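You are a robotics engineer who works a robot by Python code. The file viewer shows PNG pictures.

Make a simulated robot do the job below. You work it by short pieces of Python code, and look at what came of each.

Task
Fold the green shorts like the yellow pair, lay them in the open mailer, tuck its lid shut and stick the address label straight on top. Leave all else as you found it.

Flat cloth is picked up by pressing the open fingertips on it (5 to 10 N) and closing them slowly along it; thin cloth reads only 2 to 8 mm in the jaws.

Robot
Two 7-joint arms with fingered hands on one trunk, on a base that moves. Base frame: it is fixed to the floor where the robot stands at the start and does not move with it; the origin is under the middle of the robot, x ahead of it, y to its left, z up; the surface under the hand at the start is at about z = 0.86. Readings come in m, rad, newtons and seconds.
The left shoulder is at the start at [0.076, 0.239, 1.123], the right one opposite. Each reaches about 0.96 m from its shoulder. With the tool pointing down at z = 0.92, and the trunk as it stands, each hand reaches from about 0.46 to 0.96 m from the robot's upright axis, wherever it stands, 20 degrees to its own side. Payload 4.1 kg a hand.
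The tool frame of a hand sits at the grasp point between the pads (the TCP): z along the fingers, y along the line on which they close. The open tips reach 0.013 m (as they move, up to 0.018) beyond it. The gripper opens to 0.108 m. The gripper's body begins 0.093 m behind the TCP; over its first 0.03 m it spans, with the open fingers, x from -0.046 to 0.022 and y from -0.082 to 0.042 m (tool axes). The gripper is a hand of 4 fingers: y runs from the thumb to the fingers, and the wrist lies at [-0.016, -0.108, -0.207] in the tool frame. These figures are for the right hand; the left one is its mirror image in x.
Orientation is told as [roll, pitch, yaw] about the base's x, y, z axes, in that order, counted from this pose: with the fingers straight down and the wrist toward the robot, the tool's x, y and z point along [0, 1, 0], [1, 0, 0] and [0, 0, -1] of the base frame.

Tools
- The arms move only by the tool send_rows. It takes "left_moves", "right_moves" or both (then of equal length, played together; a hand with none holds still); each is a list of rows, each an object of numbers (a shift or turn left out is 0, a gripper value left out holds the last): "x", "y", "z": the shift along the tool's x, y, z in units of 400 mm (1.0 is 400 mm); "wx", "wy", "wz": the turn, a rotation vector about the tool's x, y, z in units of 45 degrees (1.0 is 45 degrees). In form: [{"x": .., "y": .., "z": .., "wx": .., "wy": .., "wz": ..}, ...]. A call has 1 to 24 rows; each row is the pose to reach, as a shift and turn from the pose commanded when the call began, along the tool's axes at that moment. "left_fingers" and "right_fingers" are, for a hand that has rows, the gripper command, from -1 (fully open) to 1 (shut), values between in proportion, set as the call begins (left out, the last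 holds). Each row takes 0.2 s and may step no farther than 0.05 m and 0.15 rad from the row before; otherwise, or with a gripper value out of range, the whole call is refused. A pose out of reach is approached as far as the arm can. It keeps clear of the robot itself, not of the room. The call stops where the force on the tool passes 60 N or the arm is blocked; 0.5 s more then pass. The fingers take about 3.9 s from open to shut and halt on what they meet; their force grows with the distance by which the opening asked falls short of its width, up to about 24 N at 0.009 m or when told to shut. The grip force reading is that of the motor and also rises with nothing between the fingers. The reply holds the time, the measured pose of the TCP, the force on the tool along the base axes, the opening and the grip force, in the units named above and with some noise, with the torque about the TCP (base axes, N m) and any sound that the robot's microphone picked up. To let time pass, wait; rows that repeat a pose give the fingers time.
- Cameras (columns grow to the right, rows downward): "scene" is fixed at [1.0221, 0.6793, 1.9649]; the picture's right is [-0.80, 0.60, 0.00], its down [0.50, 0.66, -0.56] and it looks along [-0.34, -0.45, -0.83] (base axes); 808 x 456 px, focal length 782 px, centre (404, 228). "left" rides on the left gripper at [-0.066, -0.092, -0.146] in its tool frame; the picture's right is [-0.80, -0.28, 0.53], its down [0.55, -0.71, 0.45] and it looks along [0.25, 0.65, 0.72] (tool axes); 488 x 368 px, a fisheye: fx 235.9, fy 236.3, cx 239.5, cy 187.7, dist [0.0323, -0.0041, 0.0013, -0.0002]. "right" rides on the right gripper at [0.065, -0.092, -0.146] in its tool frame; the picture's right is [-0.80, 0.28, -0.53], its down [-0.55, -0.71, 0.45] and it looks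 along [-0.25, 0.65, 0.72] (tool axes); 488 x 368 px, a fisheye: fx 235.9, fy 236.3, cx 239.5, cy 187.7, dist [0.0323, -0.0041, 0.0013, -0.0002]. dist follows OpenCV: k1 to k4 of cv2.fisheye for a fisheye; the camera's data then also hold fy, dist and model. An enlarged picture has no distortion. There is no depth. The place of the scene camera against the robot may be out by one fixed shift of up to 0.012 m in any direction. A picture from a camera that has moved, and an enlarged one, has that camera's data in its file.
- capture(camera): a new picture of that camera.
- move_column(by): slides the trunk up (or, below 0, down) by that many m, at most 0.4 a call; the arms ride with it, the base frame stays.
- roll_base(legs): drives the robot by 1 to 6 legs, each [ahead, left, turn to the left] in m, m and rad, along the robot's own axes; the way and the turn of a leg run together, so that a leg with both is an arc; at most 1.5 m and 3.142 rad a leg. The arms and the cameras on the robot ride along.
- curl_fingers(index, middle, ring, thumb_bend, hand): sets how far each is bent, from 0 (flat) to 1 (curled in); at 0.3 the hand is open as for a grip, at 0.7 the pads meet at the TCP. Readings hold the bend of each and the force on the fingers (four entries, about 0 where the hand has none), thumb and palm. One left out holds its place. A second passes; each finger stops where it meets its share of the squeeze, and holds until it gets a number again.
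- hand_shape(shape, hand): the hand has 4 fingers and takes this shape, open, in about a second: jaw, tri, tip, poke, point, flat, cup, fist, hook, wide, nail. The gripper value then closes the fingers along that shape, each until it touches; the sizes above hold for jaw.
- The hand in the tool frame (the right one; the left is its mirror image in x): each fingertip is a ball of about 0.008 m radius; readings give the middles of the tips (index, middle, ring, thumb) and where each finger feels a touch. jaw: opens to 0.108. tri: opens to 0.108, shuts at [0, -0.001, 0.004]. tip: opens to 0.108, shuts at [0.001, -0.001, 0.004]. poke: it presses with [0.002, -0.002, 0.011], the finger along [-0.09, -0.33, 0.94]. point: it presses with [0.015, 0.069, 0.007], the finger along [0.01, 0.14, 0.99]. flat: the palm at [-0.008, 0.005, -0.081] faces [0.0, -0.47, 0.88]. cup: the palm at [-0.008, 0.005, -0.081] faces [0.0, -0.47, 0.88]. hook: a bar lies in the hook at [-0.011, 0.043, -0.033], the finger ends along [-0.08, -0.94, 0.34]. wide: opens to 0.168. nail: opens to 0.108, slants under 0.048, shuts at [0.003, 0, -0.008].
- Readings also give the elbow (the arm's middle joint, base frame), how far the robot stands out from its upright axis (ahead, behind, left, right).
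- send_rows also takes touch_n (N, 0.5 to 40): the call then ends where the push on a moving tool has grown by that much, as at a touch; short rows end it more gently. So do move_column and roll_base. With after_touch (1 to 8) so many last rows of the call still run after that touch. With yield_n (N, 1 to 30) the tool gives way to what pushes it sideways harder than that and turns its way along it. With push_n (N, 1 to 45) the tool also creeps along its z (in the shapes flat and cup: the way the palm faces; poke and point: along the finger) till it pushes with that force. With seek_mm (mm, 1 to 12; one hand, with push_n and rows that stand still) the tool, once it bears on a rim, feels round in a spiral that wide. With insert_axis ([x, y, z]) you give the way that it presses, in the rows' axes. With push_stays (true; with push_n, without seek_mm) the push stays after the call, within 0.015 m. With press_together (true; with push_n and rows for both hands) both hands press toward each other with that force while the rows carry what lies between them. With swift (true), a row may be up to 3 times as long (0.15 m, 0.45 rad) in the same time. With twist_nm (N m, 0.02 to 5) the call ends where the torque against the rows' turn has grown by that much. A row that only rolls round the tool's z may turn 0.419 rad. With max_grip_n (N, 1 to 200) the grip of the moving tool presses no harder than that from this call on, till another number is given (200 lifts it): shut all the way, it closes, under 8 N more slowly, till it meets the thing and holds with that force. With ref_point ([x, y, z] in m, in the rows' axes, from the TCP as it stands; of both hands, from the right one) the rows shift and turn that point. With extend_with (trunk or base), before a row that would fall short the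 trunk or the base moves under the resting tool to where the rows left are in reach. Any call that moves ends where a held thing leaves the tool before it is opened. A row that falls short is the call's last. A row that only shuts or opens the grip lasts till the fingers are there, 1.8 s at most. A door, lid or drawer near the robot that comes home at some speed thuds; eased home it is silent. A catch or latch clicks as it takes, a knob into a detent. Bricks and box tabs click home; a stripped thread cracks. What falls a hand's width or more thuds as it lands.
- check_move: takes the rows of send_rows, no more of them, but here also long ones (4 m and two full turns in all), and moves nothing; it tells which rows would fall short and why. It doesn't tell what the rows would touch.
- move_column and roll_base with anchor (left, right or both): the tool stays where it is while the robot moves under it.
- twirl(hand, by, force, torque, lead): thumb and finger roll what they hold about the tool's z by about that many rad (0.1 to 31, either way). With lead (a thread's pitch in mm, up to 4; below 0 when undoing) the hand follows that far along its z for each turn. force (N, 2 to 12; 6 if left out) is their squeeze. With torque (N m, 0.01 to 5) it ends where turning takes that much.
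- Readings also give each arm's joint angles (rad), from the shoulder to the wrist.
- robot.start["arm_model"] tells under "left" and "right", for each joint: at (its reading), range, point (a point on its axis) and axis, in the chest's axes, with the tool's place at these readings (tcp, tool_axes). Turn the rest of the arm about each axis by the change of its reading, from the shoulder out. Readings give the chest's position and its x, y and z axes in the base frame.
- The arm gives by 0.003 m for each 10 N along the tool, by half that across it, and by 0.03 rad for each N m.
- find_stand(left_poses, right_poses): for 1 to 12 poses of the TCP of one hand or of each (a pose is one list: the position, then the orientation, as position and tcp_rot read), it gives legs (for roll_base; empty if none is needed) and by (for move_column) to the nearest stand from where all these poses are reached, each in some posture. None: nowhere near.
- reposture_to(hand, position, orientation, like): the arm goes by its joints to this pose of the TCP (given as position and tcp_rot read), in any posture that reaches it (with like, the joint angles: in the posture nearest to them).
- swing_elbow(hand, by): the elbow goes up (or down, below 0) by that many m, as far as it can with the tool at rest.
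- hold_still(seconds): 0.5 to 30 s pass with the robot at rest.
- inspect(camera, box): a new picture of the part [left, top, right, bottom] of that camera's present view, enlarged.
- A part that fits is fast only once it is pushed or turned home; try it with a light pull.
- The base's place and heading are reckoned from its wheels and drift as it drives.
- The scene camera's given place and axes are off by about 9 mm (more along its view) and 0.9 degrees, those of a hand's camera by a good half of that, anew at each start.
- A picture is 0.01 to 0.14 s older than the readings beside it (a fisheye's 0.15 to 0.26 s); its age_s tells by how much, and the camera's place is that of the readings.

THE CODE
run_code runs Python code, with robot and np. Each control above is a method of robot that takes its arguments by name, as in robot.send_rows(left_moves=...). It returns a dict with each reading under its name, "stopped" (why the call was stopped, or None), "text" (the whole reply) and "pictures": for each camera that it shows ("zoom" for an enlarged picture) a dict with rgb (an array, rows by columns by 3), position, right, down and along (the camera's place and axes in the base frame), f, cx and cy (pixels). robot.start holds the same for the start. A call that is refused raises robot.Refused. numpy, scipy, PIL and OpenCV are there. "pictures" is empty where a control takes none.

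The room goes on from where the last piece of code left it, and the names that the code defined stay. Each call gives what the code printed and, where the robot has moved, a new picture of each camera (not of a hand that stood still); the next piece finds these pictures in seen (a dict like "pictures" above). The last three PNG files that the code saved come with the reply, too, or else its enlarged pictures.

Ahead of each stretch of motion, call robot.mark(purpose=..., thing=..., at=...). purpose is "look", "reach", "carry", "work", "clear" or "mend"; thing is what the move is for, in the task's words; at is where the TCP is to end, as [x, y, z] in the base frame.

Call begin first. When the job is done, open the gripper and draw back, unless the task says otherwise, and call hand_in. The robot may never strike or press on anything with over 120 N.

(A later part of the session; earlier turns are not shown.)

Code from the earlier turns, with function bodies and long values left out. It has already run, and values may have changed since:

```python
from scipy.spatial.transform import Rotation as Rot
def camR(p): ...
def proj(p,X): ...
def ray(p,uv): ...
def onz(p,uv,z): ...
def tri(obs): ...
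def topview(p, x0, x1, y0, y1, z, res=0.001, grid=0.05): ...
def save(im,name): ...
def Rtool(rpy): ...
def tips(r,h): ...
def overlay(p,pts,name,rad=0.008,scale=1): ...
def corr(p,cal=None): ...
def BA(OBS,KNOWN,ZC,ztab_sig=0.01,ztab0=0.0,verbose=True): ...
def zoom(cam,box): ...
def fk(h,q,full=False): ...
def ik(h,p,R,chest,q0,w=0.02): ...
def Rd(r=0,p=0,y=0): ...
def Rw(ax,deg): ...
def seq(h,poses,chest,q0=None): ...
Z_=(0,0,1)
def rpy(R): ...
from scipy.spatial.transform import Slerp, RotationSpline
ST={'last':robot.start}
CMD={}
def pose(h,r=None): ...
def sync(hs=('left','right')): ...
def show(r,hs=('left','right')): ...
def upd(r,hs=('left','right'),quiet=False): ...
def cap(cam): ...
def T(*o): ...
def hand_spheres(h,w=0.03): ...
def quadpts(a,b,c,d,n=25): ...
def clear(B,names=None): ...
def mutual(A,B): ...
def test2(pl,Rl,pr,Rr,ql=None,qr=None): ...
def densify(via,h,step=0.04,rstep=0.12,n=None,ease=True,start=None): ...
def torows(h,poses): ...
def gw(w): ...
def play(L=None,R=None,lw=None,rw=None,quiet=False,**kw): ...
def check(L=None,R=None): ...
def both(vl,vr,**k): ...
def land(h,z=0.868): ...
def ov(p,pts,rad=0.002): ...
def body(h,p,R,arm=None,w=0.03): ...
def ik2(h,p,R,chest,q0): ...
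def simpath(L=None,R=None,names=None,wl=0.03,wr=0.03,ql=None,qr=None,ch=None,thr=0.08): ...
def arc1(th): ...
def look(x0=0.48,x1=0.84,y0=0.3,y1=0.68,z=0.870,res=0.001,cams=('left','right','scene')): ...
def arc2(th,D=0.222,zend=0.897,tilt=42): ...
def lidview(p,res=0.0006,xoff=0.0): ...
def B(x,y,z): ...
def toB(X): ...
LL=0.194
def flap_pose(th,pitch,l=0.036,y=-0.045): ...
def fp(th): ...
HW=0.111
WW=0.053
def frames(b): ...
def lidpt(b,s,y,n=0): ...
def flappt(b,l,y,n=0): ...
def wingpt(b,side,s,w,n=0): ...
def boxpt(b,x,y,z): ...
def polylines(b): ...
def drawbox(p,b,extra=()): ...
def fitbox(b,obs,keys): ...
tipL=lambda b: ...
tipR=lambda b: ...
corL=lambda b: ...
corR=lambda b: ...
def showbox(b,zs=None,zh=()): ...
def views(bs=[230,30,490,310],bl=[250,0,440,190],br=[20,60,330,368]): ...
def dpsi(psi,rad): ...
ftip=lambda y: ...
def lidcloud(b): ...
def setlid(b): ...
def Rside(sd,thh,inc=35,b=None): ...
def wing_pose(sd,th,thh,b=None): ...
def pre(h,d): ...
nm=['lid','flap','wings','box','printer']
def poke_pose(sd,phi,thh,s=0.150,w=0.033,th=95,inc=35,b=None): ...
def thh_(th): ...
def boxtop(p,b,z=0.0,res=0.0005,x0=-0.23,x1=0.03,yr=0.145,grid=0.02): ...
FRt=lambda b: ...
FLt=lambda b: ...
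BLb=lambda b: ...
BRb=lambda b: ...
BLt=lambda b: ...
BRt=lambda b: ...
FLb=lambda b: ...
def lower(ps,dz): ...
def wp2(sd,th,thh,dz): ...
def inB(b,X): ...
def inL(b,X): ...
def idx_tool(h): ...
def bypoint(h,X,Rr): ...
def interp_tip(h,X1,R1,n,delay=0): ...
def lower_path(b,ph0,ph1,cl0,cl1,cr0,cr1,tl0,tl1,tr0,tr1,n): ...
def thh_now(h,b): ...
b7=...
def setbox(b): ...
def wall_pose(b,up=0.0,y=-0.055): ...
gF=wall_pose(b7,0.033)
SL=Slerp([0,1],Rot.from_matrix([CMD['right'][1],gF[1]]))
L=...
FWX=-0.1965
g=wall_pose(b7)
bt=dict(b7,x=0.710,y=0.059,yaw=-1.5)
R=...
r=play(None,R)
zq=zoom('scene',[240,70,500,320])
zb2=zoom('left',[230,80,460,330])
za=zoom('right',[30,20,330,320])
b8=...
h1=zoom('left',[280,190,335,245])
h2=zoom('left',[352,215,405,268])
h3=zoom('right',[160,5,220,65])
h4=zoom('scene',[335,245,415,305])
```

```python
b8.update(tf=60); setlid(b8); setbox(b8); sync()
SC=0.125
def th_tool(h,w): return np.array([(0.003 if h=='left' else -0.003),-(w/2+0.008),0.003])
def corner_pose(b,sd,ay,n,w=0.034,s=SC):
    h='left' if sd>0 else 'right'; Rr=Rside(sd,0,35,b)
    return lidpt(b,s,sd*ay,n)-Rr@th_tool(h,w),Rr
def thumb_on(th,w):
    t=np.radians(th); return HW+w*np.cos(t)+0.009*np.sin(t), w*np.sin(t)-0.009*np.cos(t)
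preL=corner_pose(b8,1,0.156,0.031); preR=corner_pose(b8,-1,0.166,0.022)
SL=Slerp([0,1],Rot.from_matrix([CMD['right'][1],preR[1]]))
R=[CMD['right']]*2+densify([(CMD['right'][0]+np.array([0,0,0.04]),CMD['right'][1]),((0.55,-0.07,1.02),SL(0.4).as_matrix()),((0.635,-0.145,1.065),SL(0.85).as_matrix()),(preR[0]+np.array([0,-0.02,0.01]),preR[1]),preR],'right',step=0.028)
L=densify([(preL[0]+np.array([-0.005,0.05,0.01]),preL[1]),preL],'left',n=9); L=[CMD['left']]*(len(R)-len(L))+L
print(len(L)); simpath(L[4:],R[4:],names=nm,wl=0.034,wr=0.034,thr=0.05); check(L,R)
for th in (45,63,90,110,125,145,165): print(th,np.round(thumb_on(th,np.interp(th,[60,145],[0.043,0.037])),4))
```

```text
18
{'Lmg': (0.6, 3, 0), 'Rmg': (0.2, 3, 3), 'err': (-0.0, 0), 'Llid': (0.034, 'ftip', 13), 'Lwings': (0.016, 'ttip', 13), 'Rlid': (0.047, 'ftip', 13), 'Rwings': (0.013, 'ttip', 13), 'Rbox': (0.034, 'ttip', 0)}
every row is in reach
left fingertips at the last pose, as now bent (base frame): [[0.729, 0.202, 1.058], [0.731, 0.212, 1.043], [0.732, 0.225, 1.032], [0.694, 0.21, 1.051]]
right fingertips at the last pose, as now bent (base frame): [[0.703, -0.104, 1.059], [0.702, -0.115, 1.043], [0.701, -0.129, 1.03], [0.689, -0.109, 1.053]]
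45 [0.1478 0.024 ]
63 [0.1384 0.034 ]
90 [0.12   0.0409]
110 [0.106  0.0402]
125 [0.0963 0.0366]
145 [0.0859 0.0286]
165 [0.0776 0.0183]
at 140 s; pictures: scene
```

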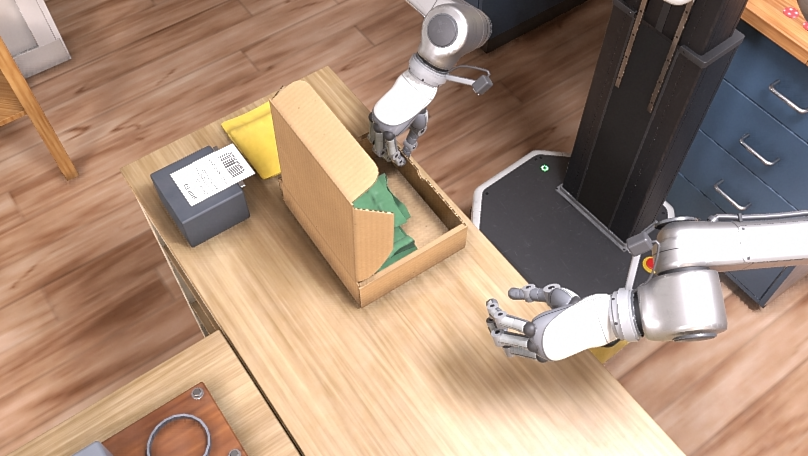

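```python
WO=0.038
preL=corner_pose(b8,1,0.156,0.032,WO); preR=corner_pose(b8,-1,0.166,0.023,WO)
R=[CMD['right']]*2+densify([(CMD['right'][0]+np.array([0,0,0.04]),CMD['right'][1]),((0.55,-0.07,1.02),SL(0.4).as_matrix()),((0.635,-0.145,1.065),SL(0.85).as_matrix()),(preR[0]+np.array([0,-0.02,0.01]),preR[1]),preR],'right',step=0.028)
L=densify([(preL[0]+np.array([-0.005,0.05,0.01]),preL[1]),preL],'left',n=11); L=[CMD['left']]*(len(R)-len(L))+L
robot.mark(purpose='reach',thing="side flaps of the mailer's lid",at=preR[0].tolist())
r=play(L,R,lw=WO,rw=WO,max_grip_n=200)
for h in ('left','right'): print(h,r[h+'_fingertips'],[inL(b8,t).round(4).tolist() for t in tips(r,h)])
zq,zb2,za=views(bs=[220,40,500,325],bl=[200,110,465,368],br=[20,110,290,368]); showbox(b8,zq,(zb2,za))
```

```text
t 146.0 stopped: None
  left [0.7137, 0.2114, 1.0533] rpy [-54.8, -0.1, -4.3] F [0.8, 1.1, 1.7] M [0.41, 0.29, 0.0] w 0.0385 g 0.1 ff [0.1, 0.1, 0.1, 0.0, 0.1, 0.1]
     q [0.723, 0.888, -0.728, 1.688, 1.386, -0.59, 0.878] elb [0.307, 0.553, 1.161]
  right [0.6985, -0.1124, 1.053] rpy [54.9, 0.1, -4.2] F [0.5, -0.5, -0.4] M [0.16, 0.05, 0.51] w 0.0367 g 0.0 ff [0.0, 0.0, 0.0, 0.0, 0.0, 0.1]
     q [0.855, 1.11, -1.185, 1.796, 0.752, -0.222, 1.728] elb [0.298, -0.475, 1.232]
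  > left joints allow a turn about the tool's z of: [1.396, -2.443]
  > right joints allow a turn about the tool's z of: [2.793, -1.92]
left [[-0.0089, 0.027, 0.0038], [0.0102, 0.0259, 0.0039], [0.0268, 0.0271, -0.0003], [0.002, -0.0271, 0.0026]] [[0.1316, 0.1492, -0.0226], [0.116, 0.1601, -0.0209], [0.1048, 0.1731, -0.0216], [0.1256, 0.1565, 0.0318]]
right [[0.0082, 0.027, 0.0039], [-0.0105, 0.0266, 0.0048], [-0.0272, 0.028, 0.0004], [-0.0019, -0.0274, 0.0029]] [[0.1302, -0.1587, -0.0315], [0.1144, -0.1687, -0.0304], [0.1032, -0.1819, -0.0313], [0.1249, -0.1654, 0.0232]]
at 146 s; pictures: scene, right, left, g.png, e.png
```

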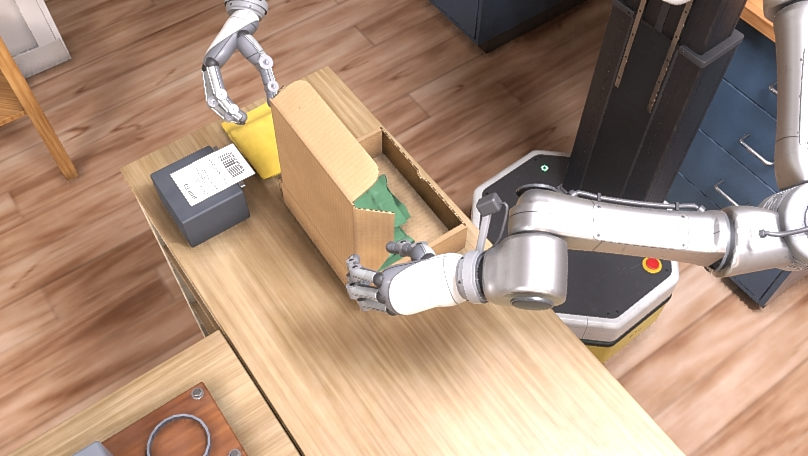

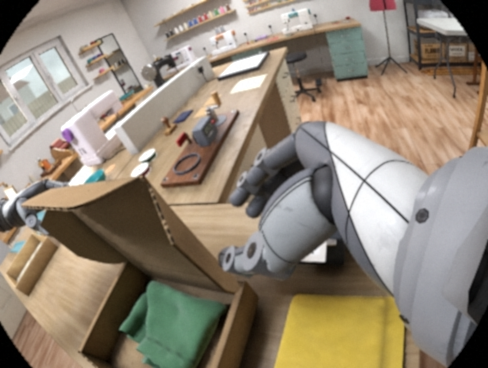

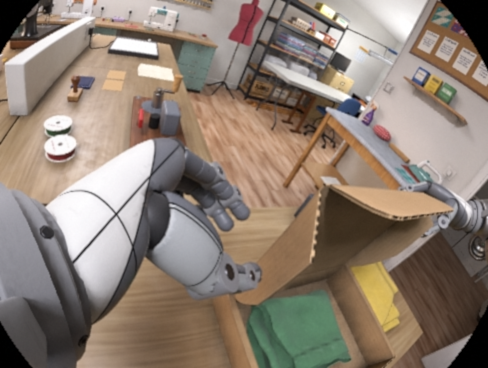

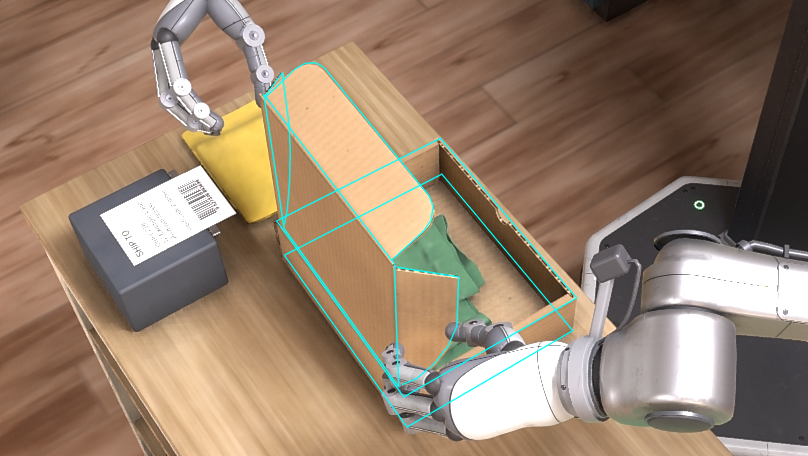

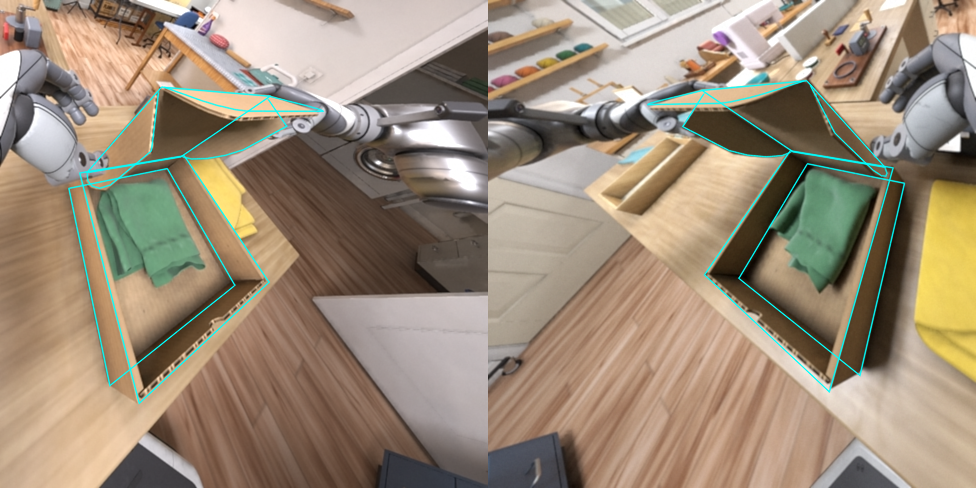

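```python
def thumb_pose(sd,th):
    ay,n=thumb_on(th,np.interp(th,[60,145],[0.042,0.037])); return corner_pose(b8,sd,ay,n,WO)
TLs=[60,70,80,90,100,108,114,119,124,128]; TRs=[42,52,62,72,83,94,104,113,121,128]
L=[thumb_pose(1,t) for t in TLs]; R=[thumb_pose(-1,t) for t in TRs]
L=[((preL[0]+L[0][0])/2,preL[1])]+L; R=[((preR[0]+R[0][0])/2,preR[1])]+R
simpath(L,R,names=['lid','flap','box'],wl=WO,wr=WO,thr=0.03)
robot.mark(purpose='work',thing="crease the side flaps of the mailer's lid",at=R[-1][0].tolist())
r=play(L,R)
for h in ('left','right'): print(h,r[h+'_fingertips'],[inL(b8,t).round(4).tolist() for t in tips(r,h)])
c=dict(b8,wl=128,wr=128)
zq,zb2,za=views(bs=[220,40,500,325],bl=[190,130,430,368],br=[50,130,300,368]); showbox(c,zq,(zb2,za))
```

```text
{'Lmg': (0.78, 3, 4), 'Rmg': (0.67, 3, 5), 'err': (-0.0, 0), 'Llid': (0.006, 'ftip', 4), 'Rlid': (0.006, 'ftip', 6)}
t 148.7 stopped: None
  left [0.7054, 0.1509, 1.0532] rpy [-54.8, -0.1, -4.4] F [0.3, 4.0, 1.1] M [0.19, 0.41, -0.2] w 0.0378 g 0.1 ff [0.1, 0.1, 0.0, 0.0, 2.0, 0.0]
     q [0.724, 0.789, -0.754, 1.738, 1.143, -0.611, 1.082] elb [0.319, 0.524, 1.137]
  right [0.6909, -0.0413, 1.0534] rpy [55.0, 0.1, -4.1] F [-0.2, -4.1, 0.0] M [0.28, 0.04, 0.44] w 0.0363 g 0.2 ff [0.1, 0.1, 0.0, 0.1, 2.4, 0.0]
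     q [0.798, 0.956, -1.07, 1.836, 0.604, -0.407, 1.796] elb [0.314, -0.442, 1.185]
  > left_touch: [-, -, -, [-0.0009, -0.0237, 0.0077]]
  > right_touch: [-, -, -, [0.0016, -0.0246, 0.0076]]
  > left joints allow a turn about the tool's z of: [0.175, -2.443]
  > right joints allow a turn about the tool's z of: [2.967, -2.269]
left [[-0.0089, 0.027, 0.0038], [0.0102, 0.0259, 0.0039], [0.0268, 0.0271, -0.0003], [0.0024, -0.0282, 0.0029]] [[0.1317, 0.0882, -0.0188], [0.116, 0.0991, -0.0171], [0.1049, 0.1121, -0.0179], [0.1252, 0.0956, 0.0367]]
right [[0.0082, 0.027, 0.0039], [-0.0105, 0.0266, 0.0048], [-0.0272, 0.028, 0.0004], [-0.0015, -0.0282, 0.0031]] [[0.1312, -0.0883, -0.0186], [0.1154, -0.0983, -0.0175], [0.1041, -0.1115, -0.0185], [0.1261, -0.0947, 0.0368]]
at 149 s; pictures: scene, right, left, g.png, e.png
```

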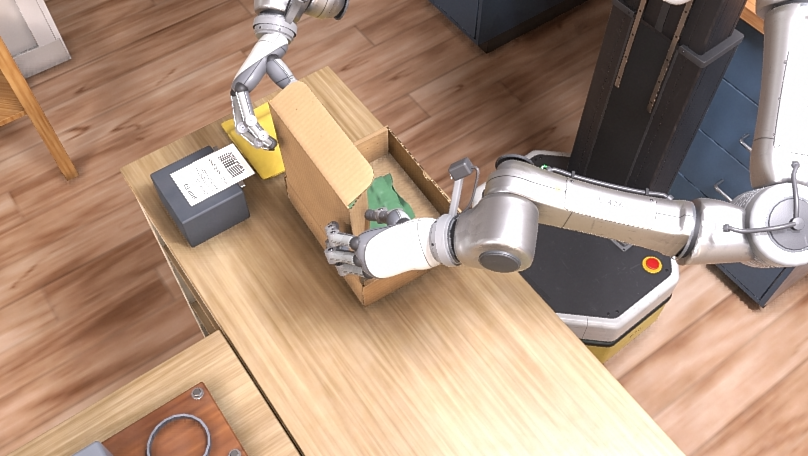

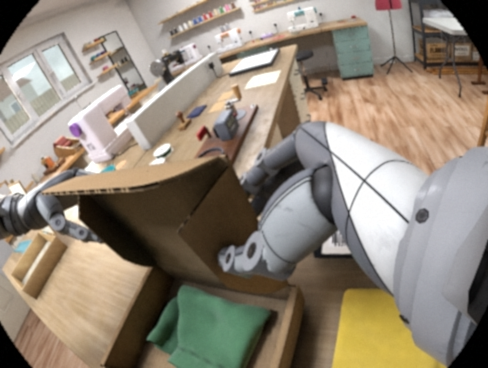

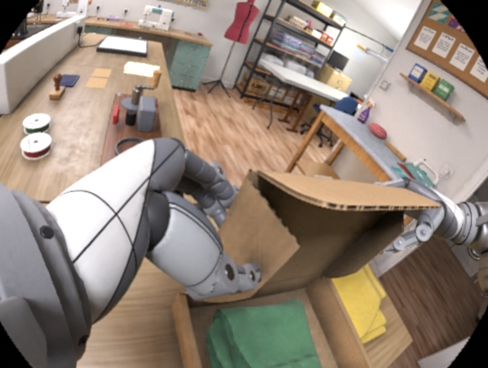

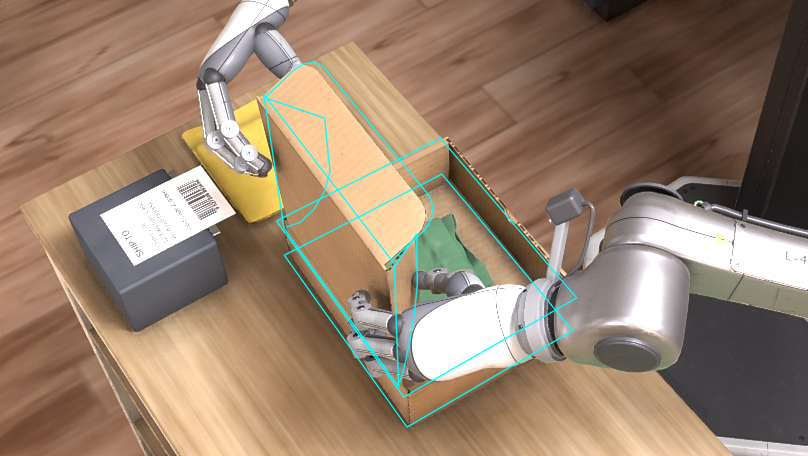

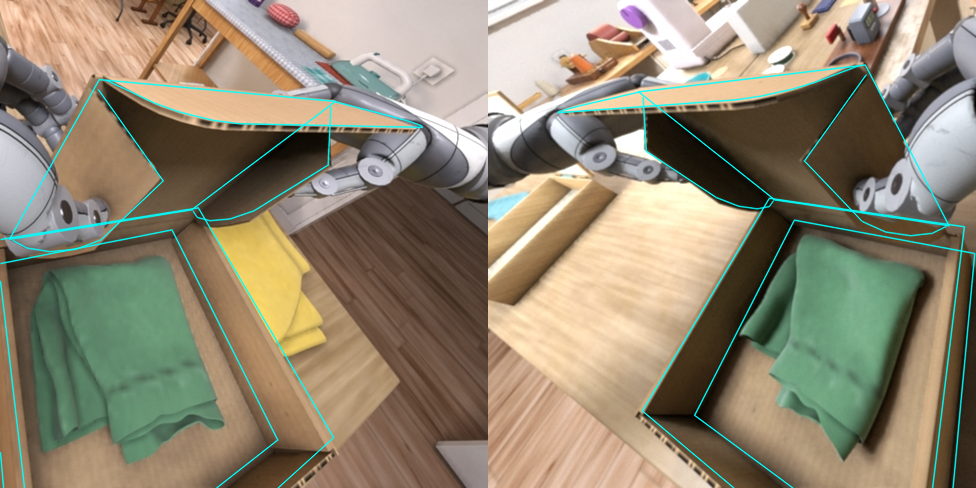

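```python
def shifted(h,sd,dy,dx=0.0):
    o,ex,ey,es,en=frames(b8); return CMD[h][0]-sd*ey*dy+ex*dx,CMD[h][1]
L=[shifted('left',1,0.011*k/4,0.002*k/4) for k in (1,2,3,4,4)]; R=[shifted('right',-1,0.011*k/4,0.002*k/4) for k in (1,2,3,4,4)]
r=play(L,R,lw=0.018,rw=0.018)
for h in ('left','right'): print(h,r[h+'_fingertips'],[inL(b8,t).round(4).tolist() for t in tips(r,h)])
c=dict(b8,x=b8['x']-0.008,phi=90,wl=150,wr=150)
zq,zb2,za=views(bs=[220,40,500,325],bl=[190,130,430,368],br=[50,130,300,368]); showbox(c,zq,(zb2,za))
```

```text
t 150.2 stopped: None
  left [0.7072, 0.1396, 1.0526] rpy [-54.8, -0.1, -4.3] F [1.0, 2.7, 0.0] M [0.18, 0.46, 0.02] w 0.0255 g 8.7 ff [2.3, 0.4, 0.4, 0.1, 2.7, 0.0]
     q [0.73, 0.763, -0.757, 1.733, 1.107, -0.618, 1.107] elb [0.323, 0.516, 1.133]
  right [0.6943, -0.0294, 1.0532] rpy [55.0, 0.1, -4.2] F [-1.2, -3.0, -0.3] M [0.16, 0.01, 0.19] w 0.022 g 9.8 ff [2.4, 1.1, 0.7, 0.0, 3.2, 0.1]
     q [0.801, 0.925, -1.063, 1.826, 0.588, -0.429, 1.801] elb [0.32, -0.433, 1.179]
  > left_touch: [[-0.0072, 0.01, 0.0043], [0.01, 0.0104, 0.0031], [0.0265, 0.0103, -0.0014], [-0.0007, -0.0134, 0.0045]]
  > right_touch: [[0.0096, 0.0092, 0.0034], [-0.0087, 0.0086, 0.0036], [-0.0283, 0.0083, -0.0006], [0.0009, -0.0124, 0.0055]]
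  > left joints allow a turn about the tool's z of: [0.175, -2.443]
  > right joints allow a turn about the tool's z of: [2.967, -2.269]
left [[-0.0073, 0.0162, 0.0036], [0.0095, 0.0167, 0.003], [0.0274, 0.0161, 0.0004], [0.0011, -0.019, 0.0017]] [[0.1302, 0.0782, -0.0106], [0.1168, 0.0884, -0.0105], [0.1037, 0.1008, -0.0094], [0.1259, 0.0846, 0.0248]]
right [[0.0084, 0.0162, 0.003], [-0.01, 0.0154, 0.0026], [-0.0287, 0.0145, 0.0006], [-0.0006, -0.019, 0.0024]] [[0.132, -0.0769, -0.0104], [0.1172, -0.0877, -0.0089], [0.1031, -0.1001, -0.0074], [0.1266, -0.0826, 0.0251]]
at 151 s; pictures: scene, right, left, g.png, e.png
```

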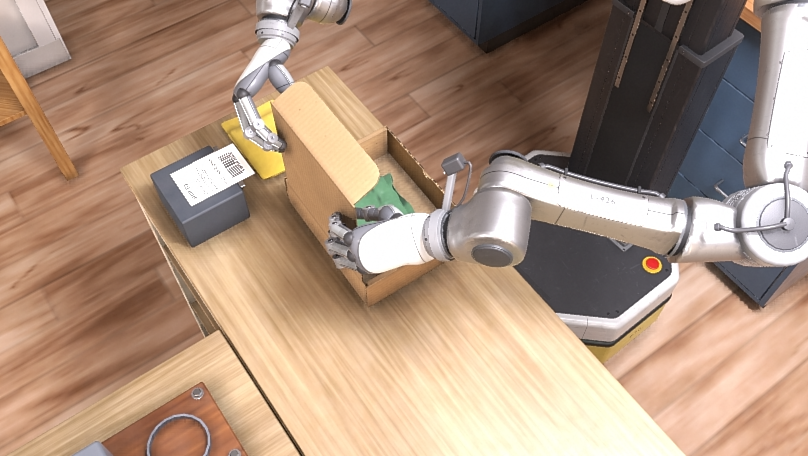

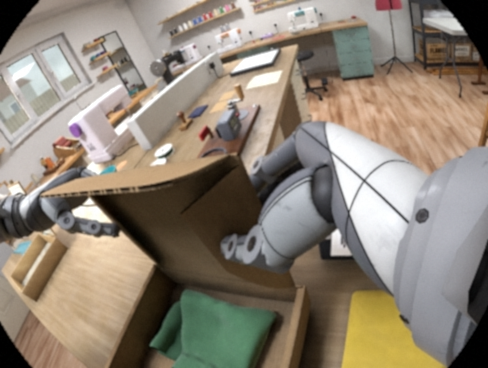

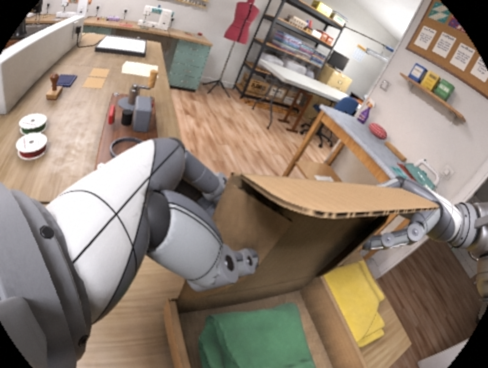

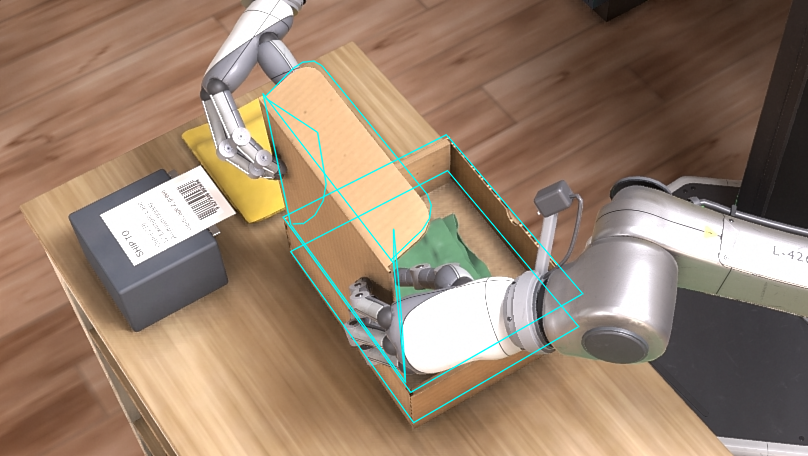

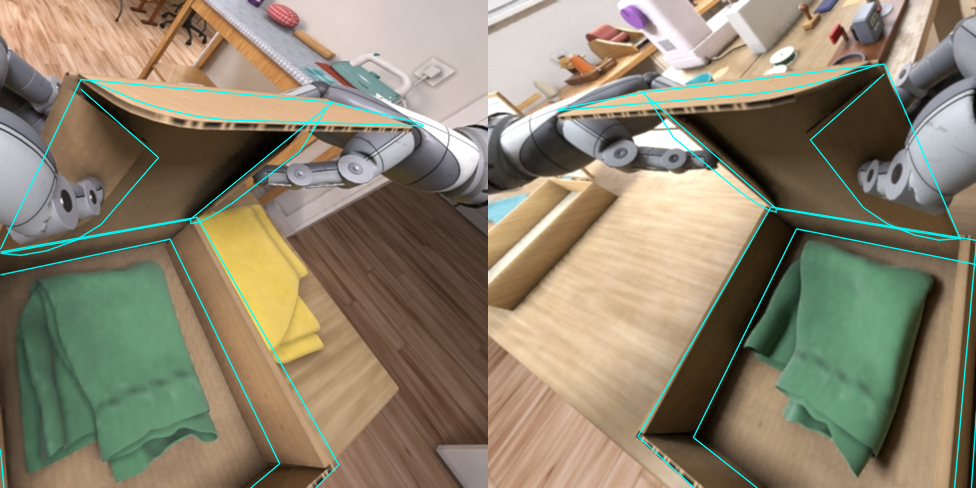

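```python
robot.mark(purpose='clear',thing="side flaps of the mailer's lid",at=shifted('right',-1,-0.062)[0].tolist())
dys=[0.002,0.006,0.012,0.020,0.030,0.041,0.052,0.062]; dxs=[0,-0.001,-0.002,-0.004,-0.005,-0.004,-0.002,0.0]
L=[shifted('left',1,-d,x) for d,x in zip(dys,dxs)]; R=[shifted('right',-1,-d,x) for d,x in zip(dys,dxs)]
r=play(L,R,lw=0.042,rw=0.042)
c=dict(b8,x=b8['x']-0.007,y=b8['y']+0.003,phi=90,wl=90,wr=90)
zq,zb2,za=views(bs=[220,40,500,325],bl=[200,110,465,368],br=[20,110,290,368]); showbox(c,zq,(zb2,za))
save(np.hstack([zb2['rgb'],za['rgb']]),'f.png')
```

```text
t 154.1 stopped: None
  left [0.7118, 0.201, 1.053] rpy [-54.8, 0.0, -4.3] F [-1.7, 0.8, 2.0] M [0.24, -0.04, 0.22] w 0.0422 g 0.1 ff [0.0, 0.0, 0.1, 0.0, 0.0, 0.0]
     q [0.728, 0.881, -0.747, 1.702, 1.344, -0.578, 0.923] elb [0.309, 0.551, 1.16]
  right [0.6897, -0.0922, 1.0531] rpy [55.0, 0.1, -4.2] F [0.4, 2.2, -0.7] M [0.05, 0.35, 0.25] w 0.0447 g 0.1 ff [0.0, 0.1, 0.0, 0.1, 0.0, 0.0]
     q [0.798, 1.066, -1.101, 1.836, 0.707, -0.302, 1.731] elb [0.296, -0.469, 1.211]
  > left joints allow a turn about the tool's z of: [1.571, -2.443]
  > right joints allow a turn about the tool's z of: [2.967, -2.094]
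at 154 s; pictures: scene, right, left, g.png, e.png, f.png
```

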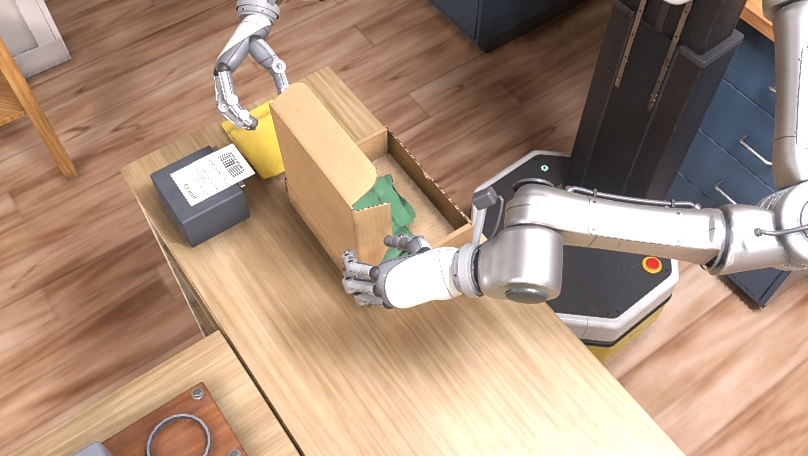

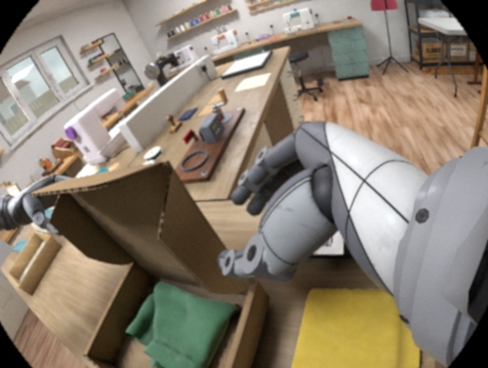

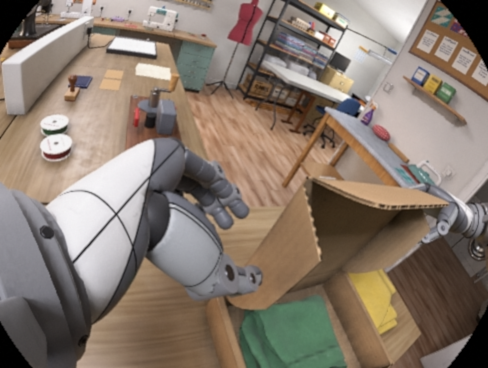

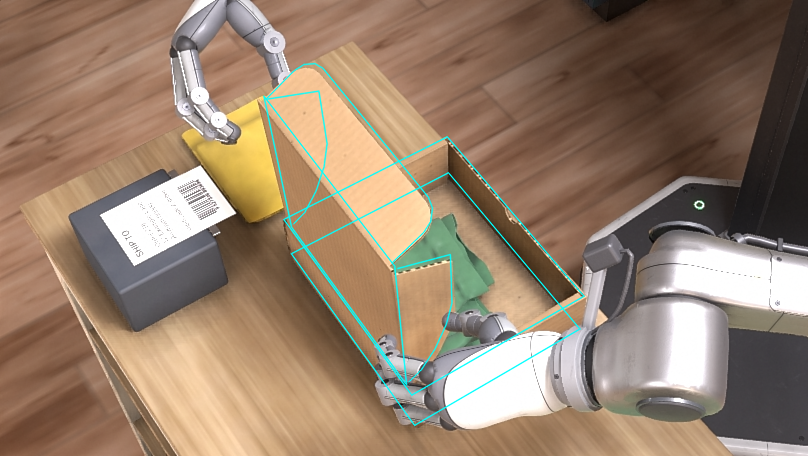

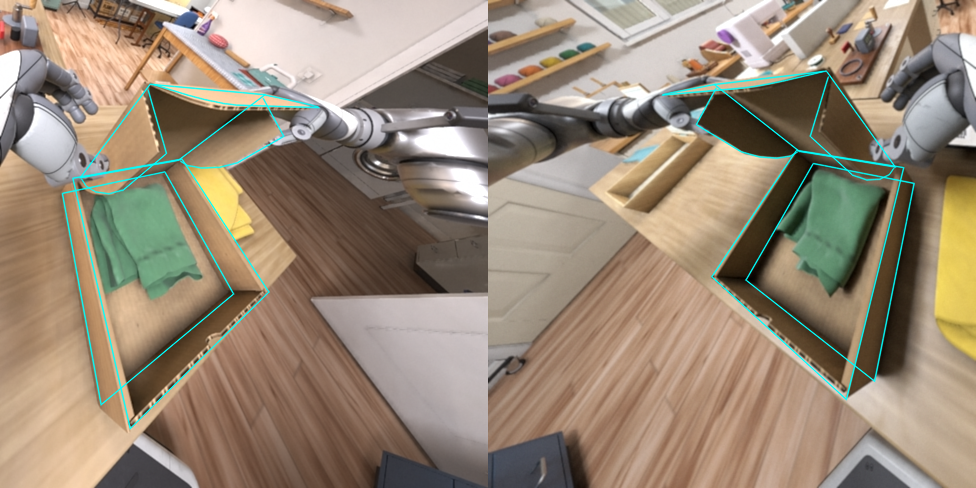

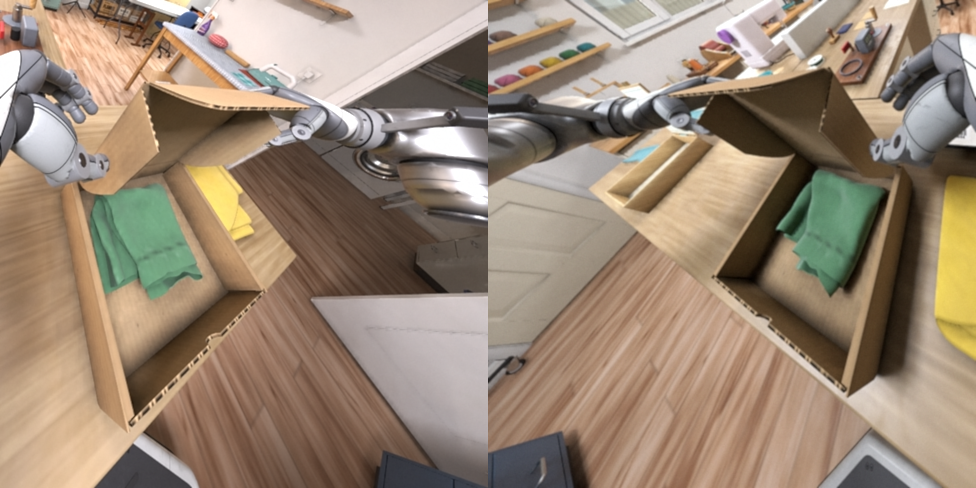

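```python
print(c)
s=cap('scene'); save(s['rgb'],'s.png')
l=cap('left'); save(l['rgb'],'l.png')
r_=cap('right'); save(r_['rgb'],'r.png')
print(ST['last']['text'])
```

```text
{'x': 0.704976061929493, 'y': 0.05666502167775511, 'z': np.float64(0.926), 'yaw': -4.267432885196592, 'phi': 90, 'tf': 60, 'wl': 90, 'wr': 90}
time_s: 154.1
left_position: [0.7118, 0.201, 1.053]
left_tcp_rot: [-0.956, 0.0, -0.075]
left_contact_force: [-1.7, 0.8, 2.0]
left_moment: [0.24, -0.04, 0.22]
left_width: 0.0422
left_grip_force: 0.1
left_shape: jaw
left_bend: [0.54, 0.54, 0.54, 0.55]
left_finger forces: [0.0, 0.0, 0.1, 0.0, 0.0, 0.0]
left_fingertips: [[-0.0077, 0.0284, 0.0037], [0.0104, 0.0283, 0.0038], [0.028, 0.0288, 0.0001], [0.0017, -0.0297, 0.0037]]
left_joint angles: [0.728, 0.881, -0.747, 1.702, 1.344, -0.578, 0.923]
left_elbow: [0.309, 0.551, 1.16]
right_position: [0.6897, -0.0922, 1.0531]
right_tcp_rot: [0.96, 0.002, -0.073]
right_contact_force: [0.4, 2.2, -0.7]
right_moment: [0.05, 0.35, 0.25]
right_width: 0.0447
right_grip_force: 0.1
right_shape: jaw
right_bend: [0.55, 0.55, 0.54, 0.52]
right_finger forces: [0.0, 0.1, 0.0, 0.1, 0.0, 0.0]
right_fingertips: [[0.0084, 0.029, 0.0043], [-0.0085, 0.0283, 0.0042], [-0.0275, 0.0285, 0.0002], [-0.002, -0.0295, 0.001]]
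right_joint angles: [0.798, 1.066, -1.101, 1.836, 0.707, -0.302, 1.731]
right_elbow: [0.296, -0.469, 1.211]
left joints allow a turn about the tool's z of: [1.571, -2.443]
right joints allow a turn about the tool's z of: [2.967, -2.094]
trunk travel left (down, up): [-0.826, 0.114]
robot x, y, heading: [-0.01, 0.0612, 0.004]
stands out: [0.79, 0.29, 0.57, 0.6]
chest position: [-0.0064, 0.0599, 1.3193]
chest axes: [[1.0, 0.0021, -0.0044], [-0.0021, 1.0, 0.0001], [0.0044, -0.0001, 1.0]]
at 154 s; pictures: s.png, l.png, r.png
```

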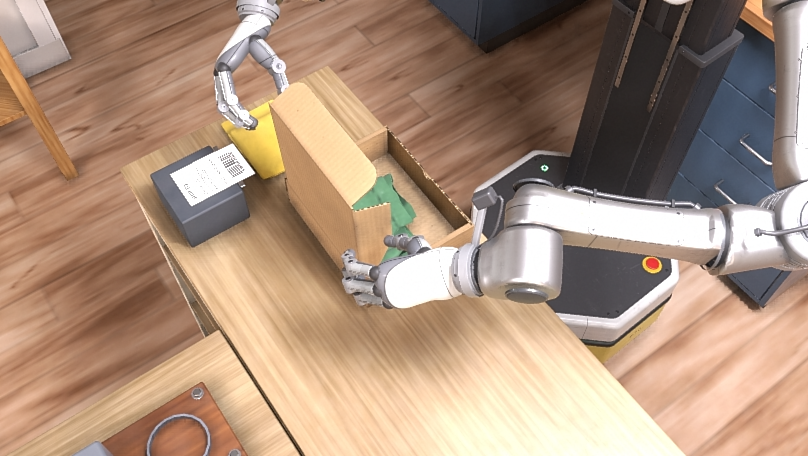

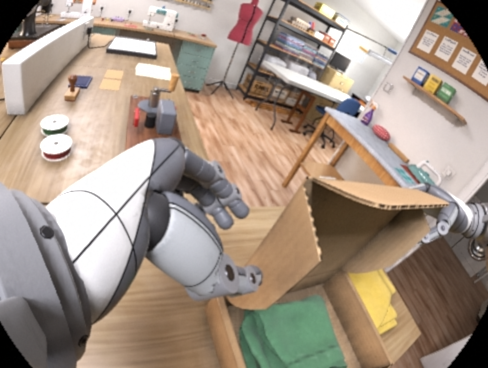

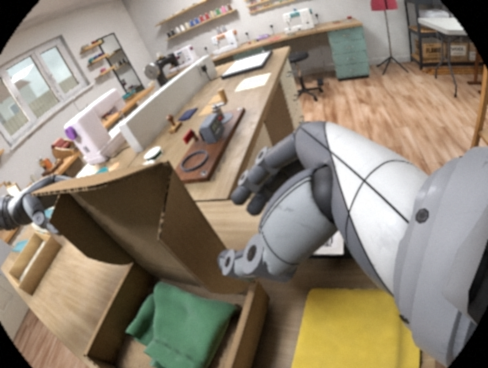

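```python
zq=zoom('scene',[230,50,490,310]); zb2=zoom('left',[220,130,488,368]); za=zoom('right',[0,120,300,368])
b=dict(c); b['wl']=84; b['wr']=79
showbox(b,zq,(zb2,za))
save(np.hstack([zb2['rgb'],za['rgb']]) if zb2['rgb'].shape[0]==za['rgb'].shape[0] else zb2['rgb'],'h.png')
print(zq['rgb'].shape,zb2['rgb'].shape,za['rgb'].shape)
```

```text
(456, 808, 3) (488, 488, 3) (488, 488, 3)
at 154 s; pictures: g.png, e.png, h.png
```

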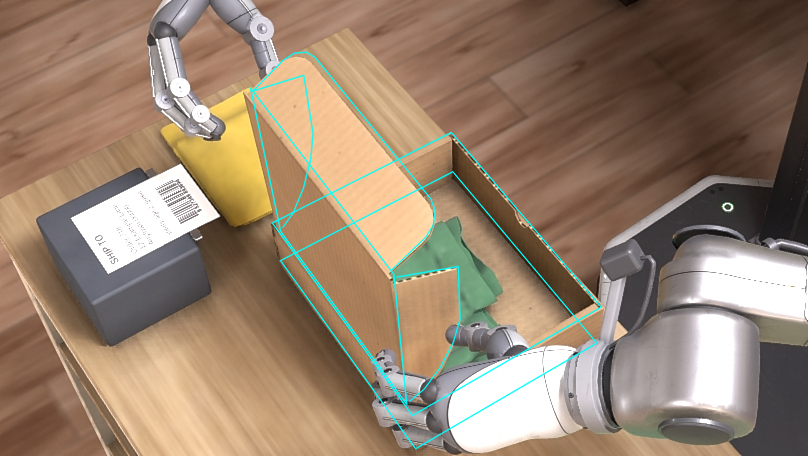

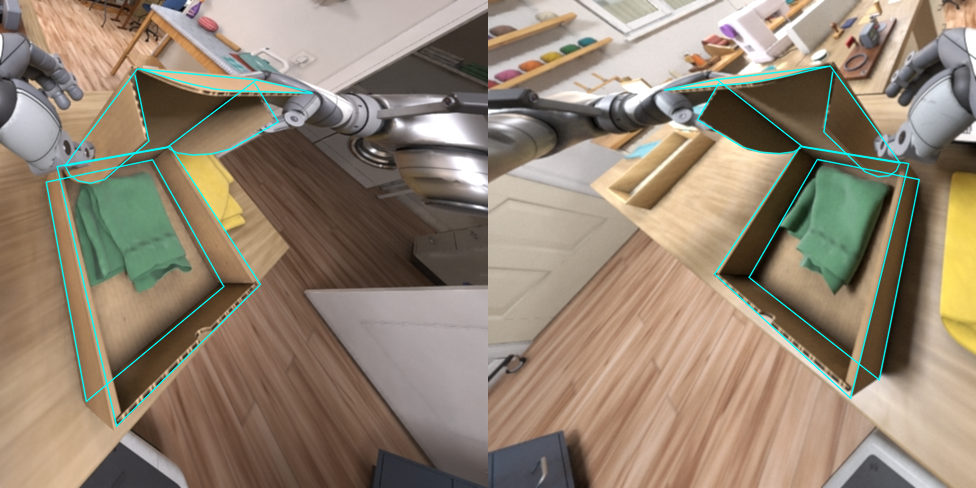

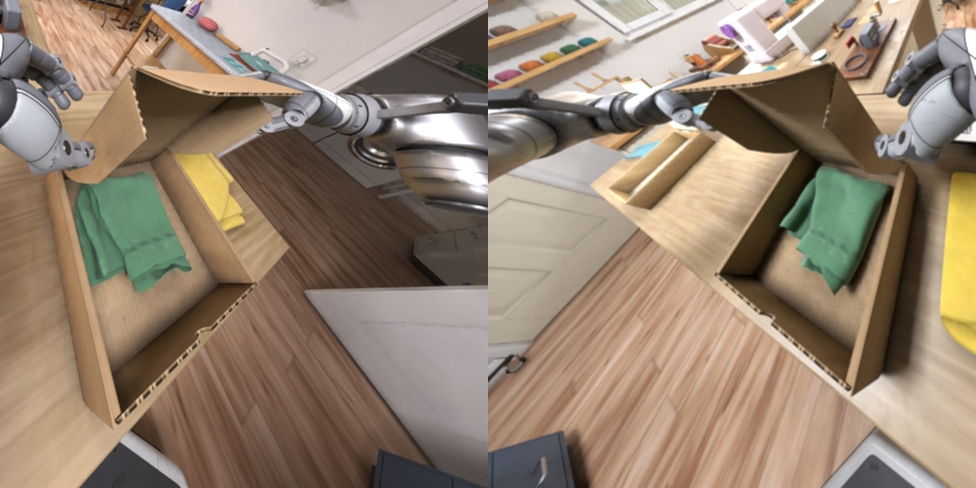

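```python
z1=zoom('left',[285,160,435,260]); z2=zoom('right',[40,150,190,250]); z3=zoom('scene',[335,185,415,235])
save(np.hstack([z1['rgb'],z2['rgb']]),'h.png'); save(np.hstack([drawbox(z1,b),drawbox(z2,b)]),'e.png'); save(z3['rgb'],'g.png')
print(z1['rgb'].shape)
```

```text
(488, 488, 3)
at 154 s; pictures: h.png, e.png, g.png
```

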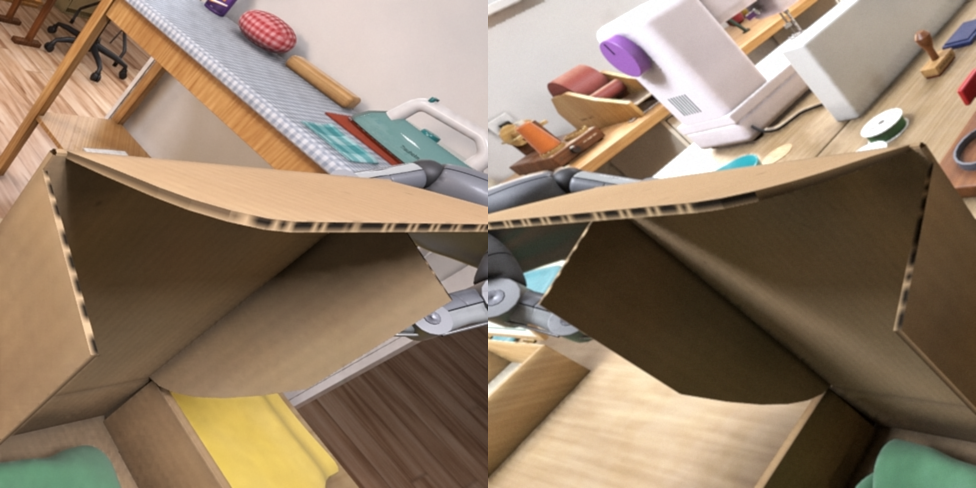

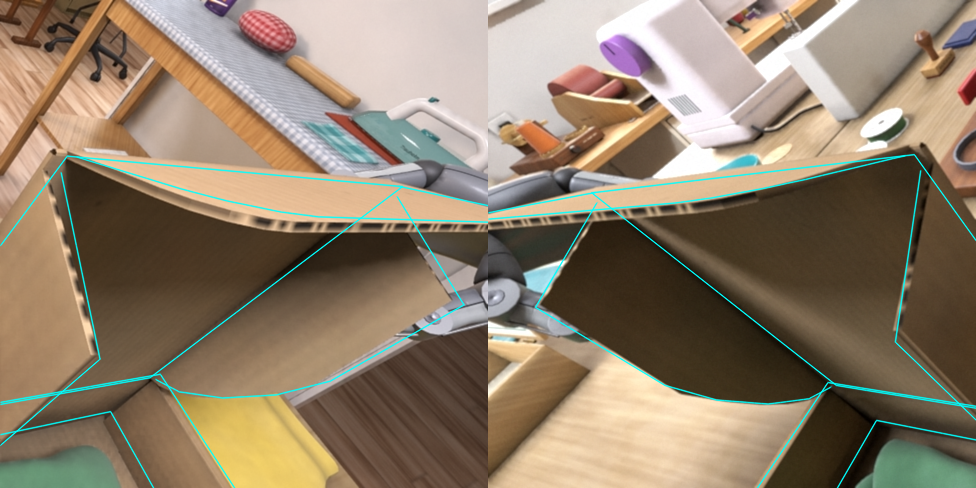

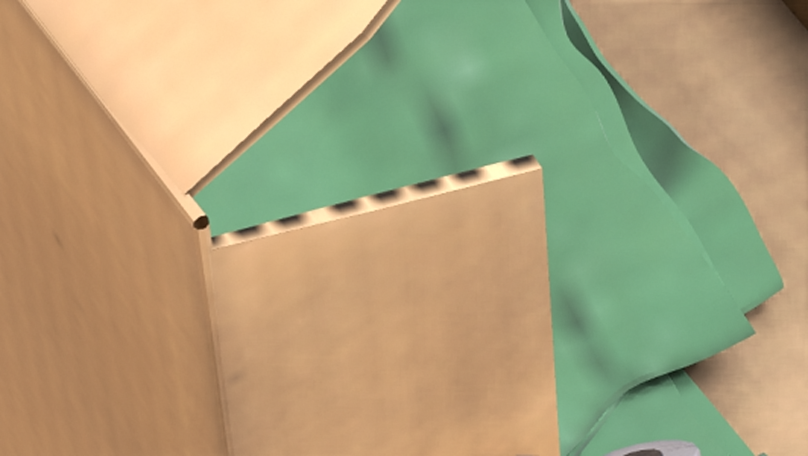

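```python
tL=T((z1,(93,353)),(z2,(55,304)),(z3,(538,162))); tR=T((z1,(451,300)),(z2,(412,333)))
rL=T((z1,(47,175)),(z3,(213,241)))
print(tL,tR,rL)
tL=np.array(tL[0] if isinstance(tL,tuple) else tL);tR=np.array(tR[0] if isinstance(tR,tuple) else tR);rL=np.array(rL[0] if isinstance(rL,tuple) else rL)
print(inL(c,tL),inL(c,tR),inL(c,rL),np.linalg.norm(tL-tR))
rootL=lambda b:wingpt(b,1,0.187,0.001); rootR=lambda b:wingpt(b,-1,0.187,0.001)
print(WW,SC)
for p,uv in ((z1,(47,175)),(z1,(93,353)),(z2,(442,168)),(z2,(412,333)),(z3,(213,241)),(z3,(538,162))):
    for zz in (1.095,1.11): print(uv,zz,inL(c,onz(corr(p),uv,zz)).round(4))
```

```text
[0.6633 0.1766 1.0939] [0.0001 0.0005 0.0005]
[ 0.6478 -0.0586  1.0934] [0. 0.]
[0.7144 0.1684 1.1105] [0.0003 0.0003]
[0.66325993 0.17655811 1.09385782] [ 0.64781752 -0.05859618  1.09342059] [0.71440462 0.16835315 1.11053402]
[0.16785782 0.11645652 0.05052195] [ 0.16742059 -0.11919493  0.04842327] [ 0.18453402  0.11208008 -0.00109149] 0.23566119384444897
0.053 0.125
(47, 175) 1.095 [ 0.169   0.09   -0.0185]
(47, 175) 1.11 [ 0.184   0.1109 -0.0018]
(93, 353) 1.095 [0.169  0.1176 0.0509]
(93, 353) 1.11 [0.184  0.1345 0.0575]
(442, 168) 1.095 [ 0.169  -0.0839 -0.0249]
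(442, 168) 1.11 [ 0.184  -0.1074 -0.0051]
(412, 333) 1.095 [ 0.169  -0.1211  0.0493]
(412, 333) 1.11 [ 0.184  -0.1389  0.0578]
(213, 241) 1.095 [0.169  0.1028 0.0036]
(213, 241) 1.11 [ 0.184   0.112  -0.0011]
(538, 162) 1.095 [0.169  0.1172 0.0506]
(538, 162) 1.11 [0.184  0.1263 0.0451]
at 154 s; pictures: none, as the robot has not moved
```

```python
c['wl']=83.5; c['wr']=81.5
def atphi(b,phi,**k): d=dict(b); d['phi']=phi; d.update(k); return d
def lidhand(b,phi,sf,pitch,w,y=0.068,n=-0.0095):
    R=Rw(Z_,b['yaw'])@Rd(0,pitch,0)
    return lidpt(atphi(b,phi),sf,y,n)-R@np.array([0,w/2+0.008,0.004]),R
def flapangle(b,phi,P,w):
    X=P[0]+P[1]@th_tool('right',w); s,y,n=inL(atphi(b,phi),X); ds=s-LL; r=np.hypot(ds,n)
    return np.degrees(np.arctan2(n,ds)+np.arcsin(min(1,0.0095/r))), np.sqrt(max(r*r-0.0095**2,0)), X
def backstop(b,thh,inc,w,y=0.09,z=-0.022,gap=0.001):
    R=Rside(1,thh,inc,b); t=np.array([-0.009,w/2+0.008,0.004])
    return boxpt(b,0.0015+0.008+gap,y,z)-R@t,R
setlid(c); setbox(c); sync()
for thh,inc,w in ((-20,40,0.105),(-30,40,0.095),(-30,50,0.095),(-40,45,0.08)):
    P=backstop(c,thh,inc,w)
    print(thh,inc,P[0].round(3),rpy(P[1]),'thumb',inB(c,P[0]+P[1]@th_tool('left',w)).round(3),'ring',inB(c,P[0]+P[1]@np.array([0.028,w/2+0.008,0])).round(3))
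    L=densify([(P[0]+np.array([0.015,0.06,0.03]),P[1]),P],'left'); simpath(L,None,nm,w,0.045)
```

```text
-20 40 [0.671 0.179 0.9  ] [-0.87266463  0.         -0.4235466 ] thumb [-0.1    0.139 -0.031] ring [ 0.02   0.115 -0.048]
{'Lmg': (0.89, 3, 0), 'Rmg': (0.69, 3, 0), 'err': (-0.0, 0), 'Llid': (0.008, 'fin', 6), 'Lwings': (0.009, 'fin', 6), 'Lbox': (0.008, 'fin', 5), 'Ltab': (0.038, 'thb', 6), 'Rlid': (0.032, 'ftip', 0), 'Rflap': (0.066, 'fin', 0), 'Rwings': (0.022, 'ttip', 0)}
-30 40 [0.681 0.184 0.9  ] [-0.87266463  0.         -0.59807953] thumb [-0.081  0.153 -0.031] ring [ 0.024  0.113 -0.048]
{'Lmg': (0.84, 5, 4), 'Rmg': (0.69, 3, 0), 'err': (-0.0, 0), 'Llid': (0.011, 'fin', 7), 'Lwings': (0.013, 'fin', 7), 'Lbox': (0.012, 'fin', 6), 'Ltab': (0.038, 'thb', 7), 'Rlid': (0.032, 'ftip', 0), 'Rflap': (0.066, 'fin', 0), 'Rwings': (0.022, 'ttip', 0)}
-30 50 [0.682 0.185 0.901] [-6.98131701e-01  2.22044605e-16 -5.98079530e-01] thumb [-0.081  0.154 -0.029] ring [ 0.026  0.117 -0.043]
{'Lmg': (0.88, 3, 0), 'Rmg': (0.69, 3, 0), 'err': (-0.0, 0), 'Llid': (0.008, 'fin', 8), 'Lwings': (0.011, 'fin', 8), 'Lbox': (0.01, 'fin', 7), 'Ltab': (0.043, 'thb', 8), 'Rlid': (0.032, 'ftip', 0), 'Rflap': (0.066, 'fin', 0), 'Rwings': (0.022, 'ttip', 0)}
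-40 45 [0.694 0.186 0.9  ] [-0.78539816  0.         -0.77261246] thumb [-0.057  0.159 -0.03 ] ring [ 0.029  0.112 -0.045]
{'Lmg': (0.46, 3, 7), 'Rmg': (0.69, 3, 0), 'err': (-0.0, 0), 'Llid': (0.012, 'ftip', 8), 'Lflap': (0.076, 'fin', 0), 'Lwings': (0.015, 'ftip', 8), 'Lbox': (0.015, 'ftip', 7), 'Ltab': (0.041, 'thb', 9), 'Rlid': (0.032, 'ftip', 0), 'Rflap': (0.066, 'fin', 0), 'Rwings': (0.022, 'ttip', 0)}
at 154 s; pictures: none, as the robot has not moved
```

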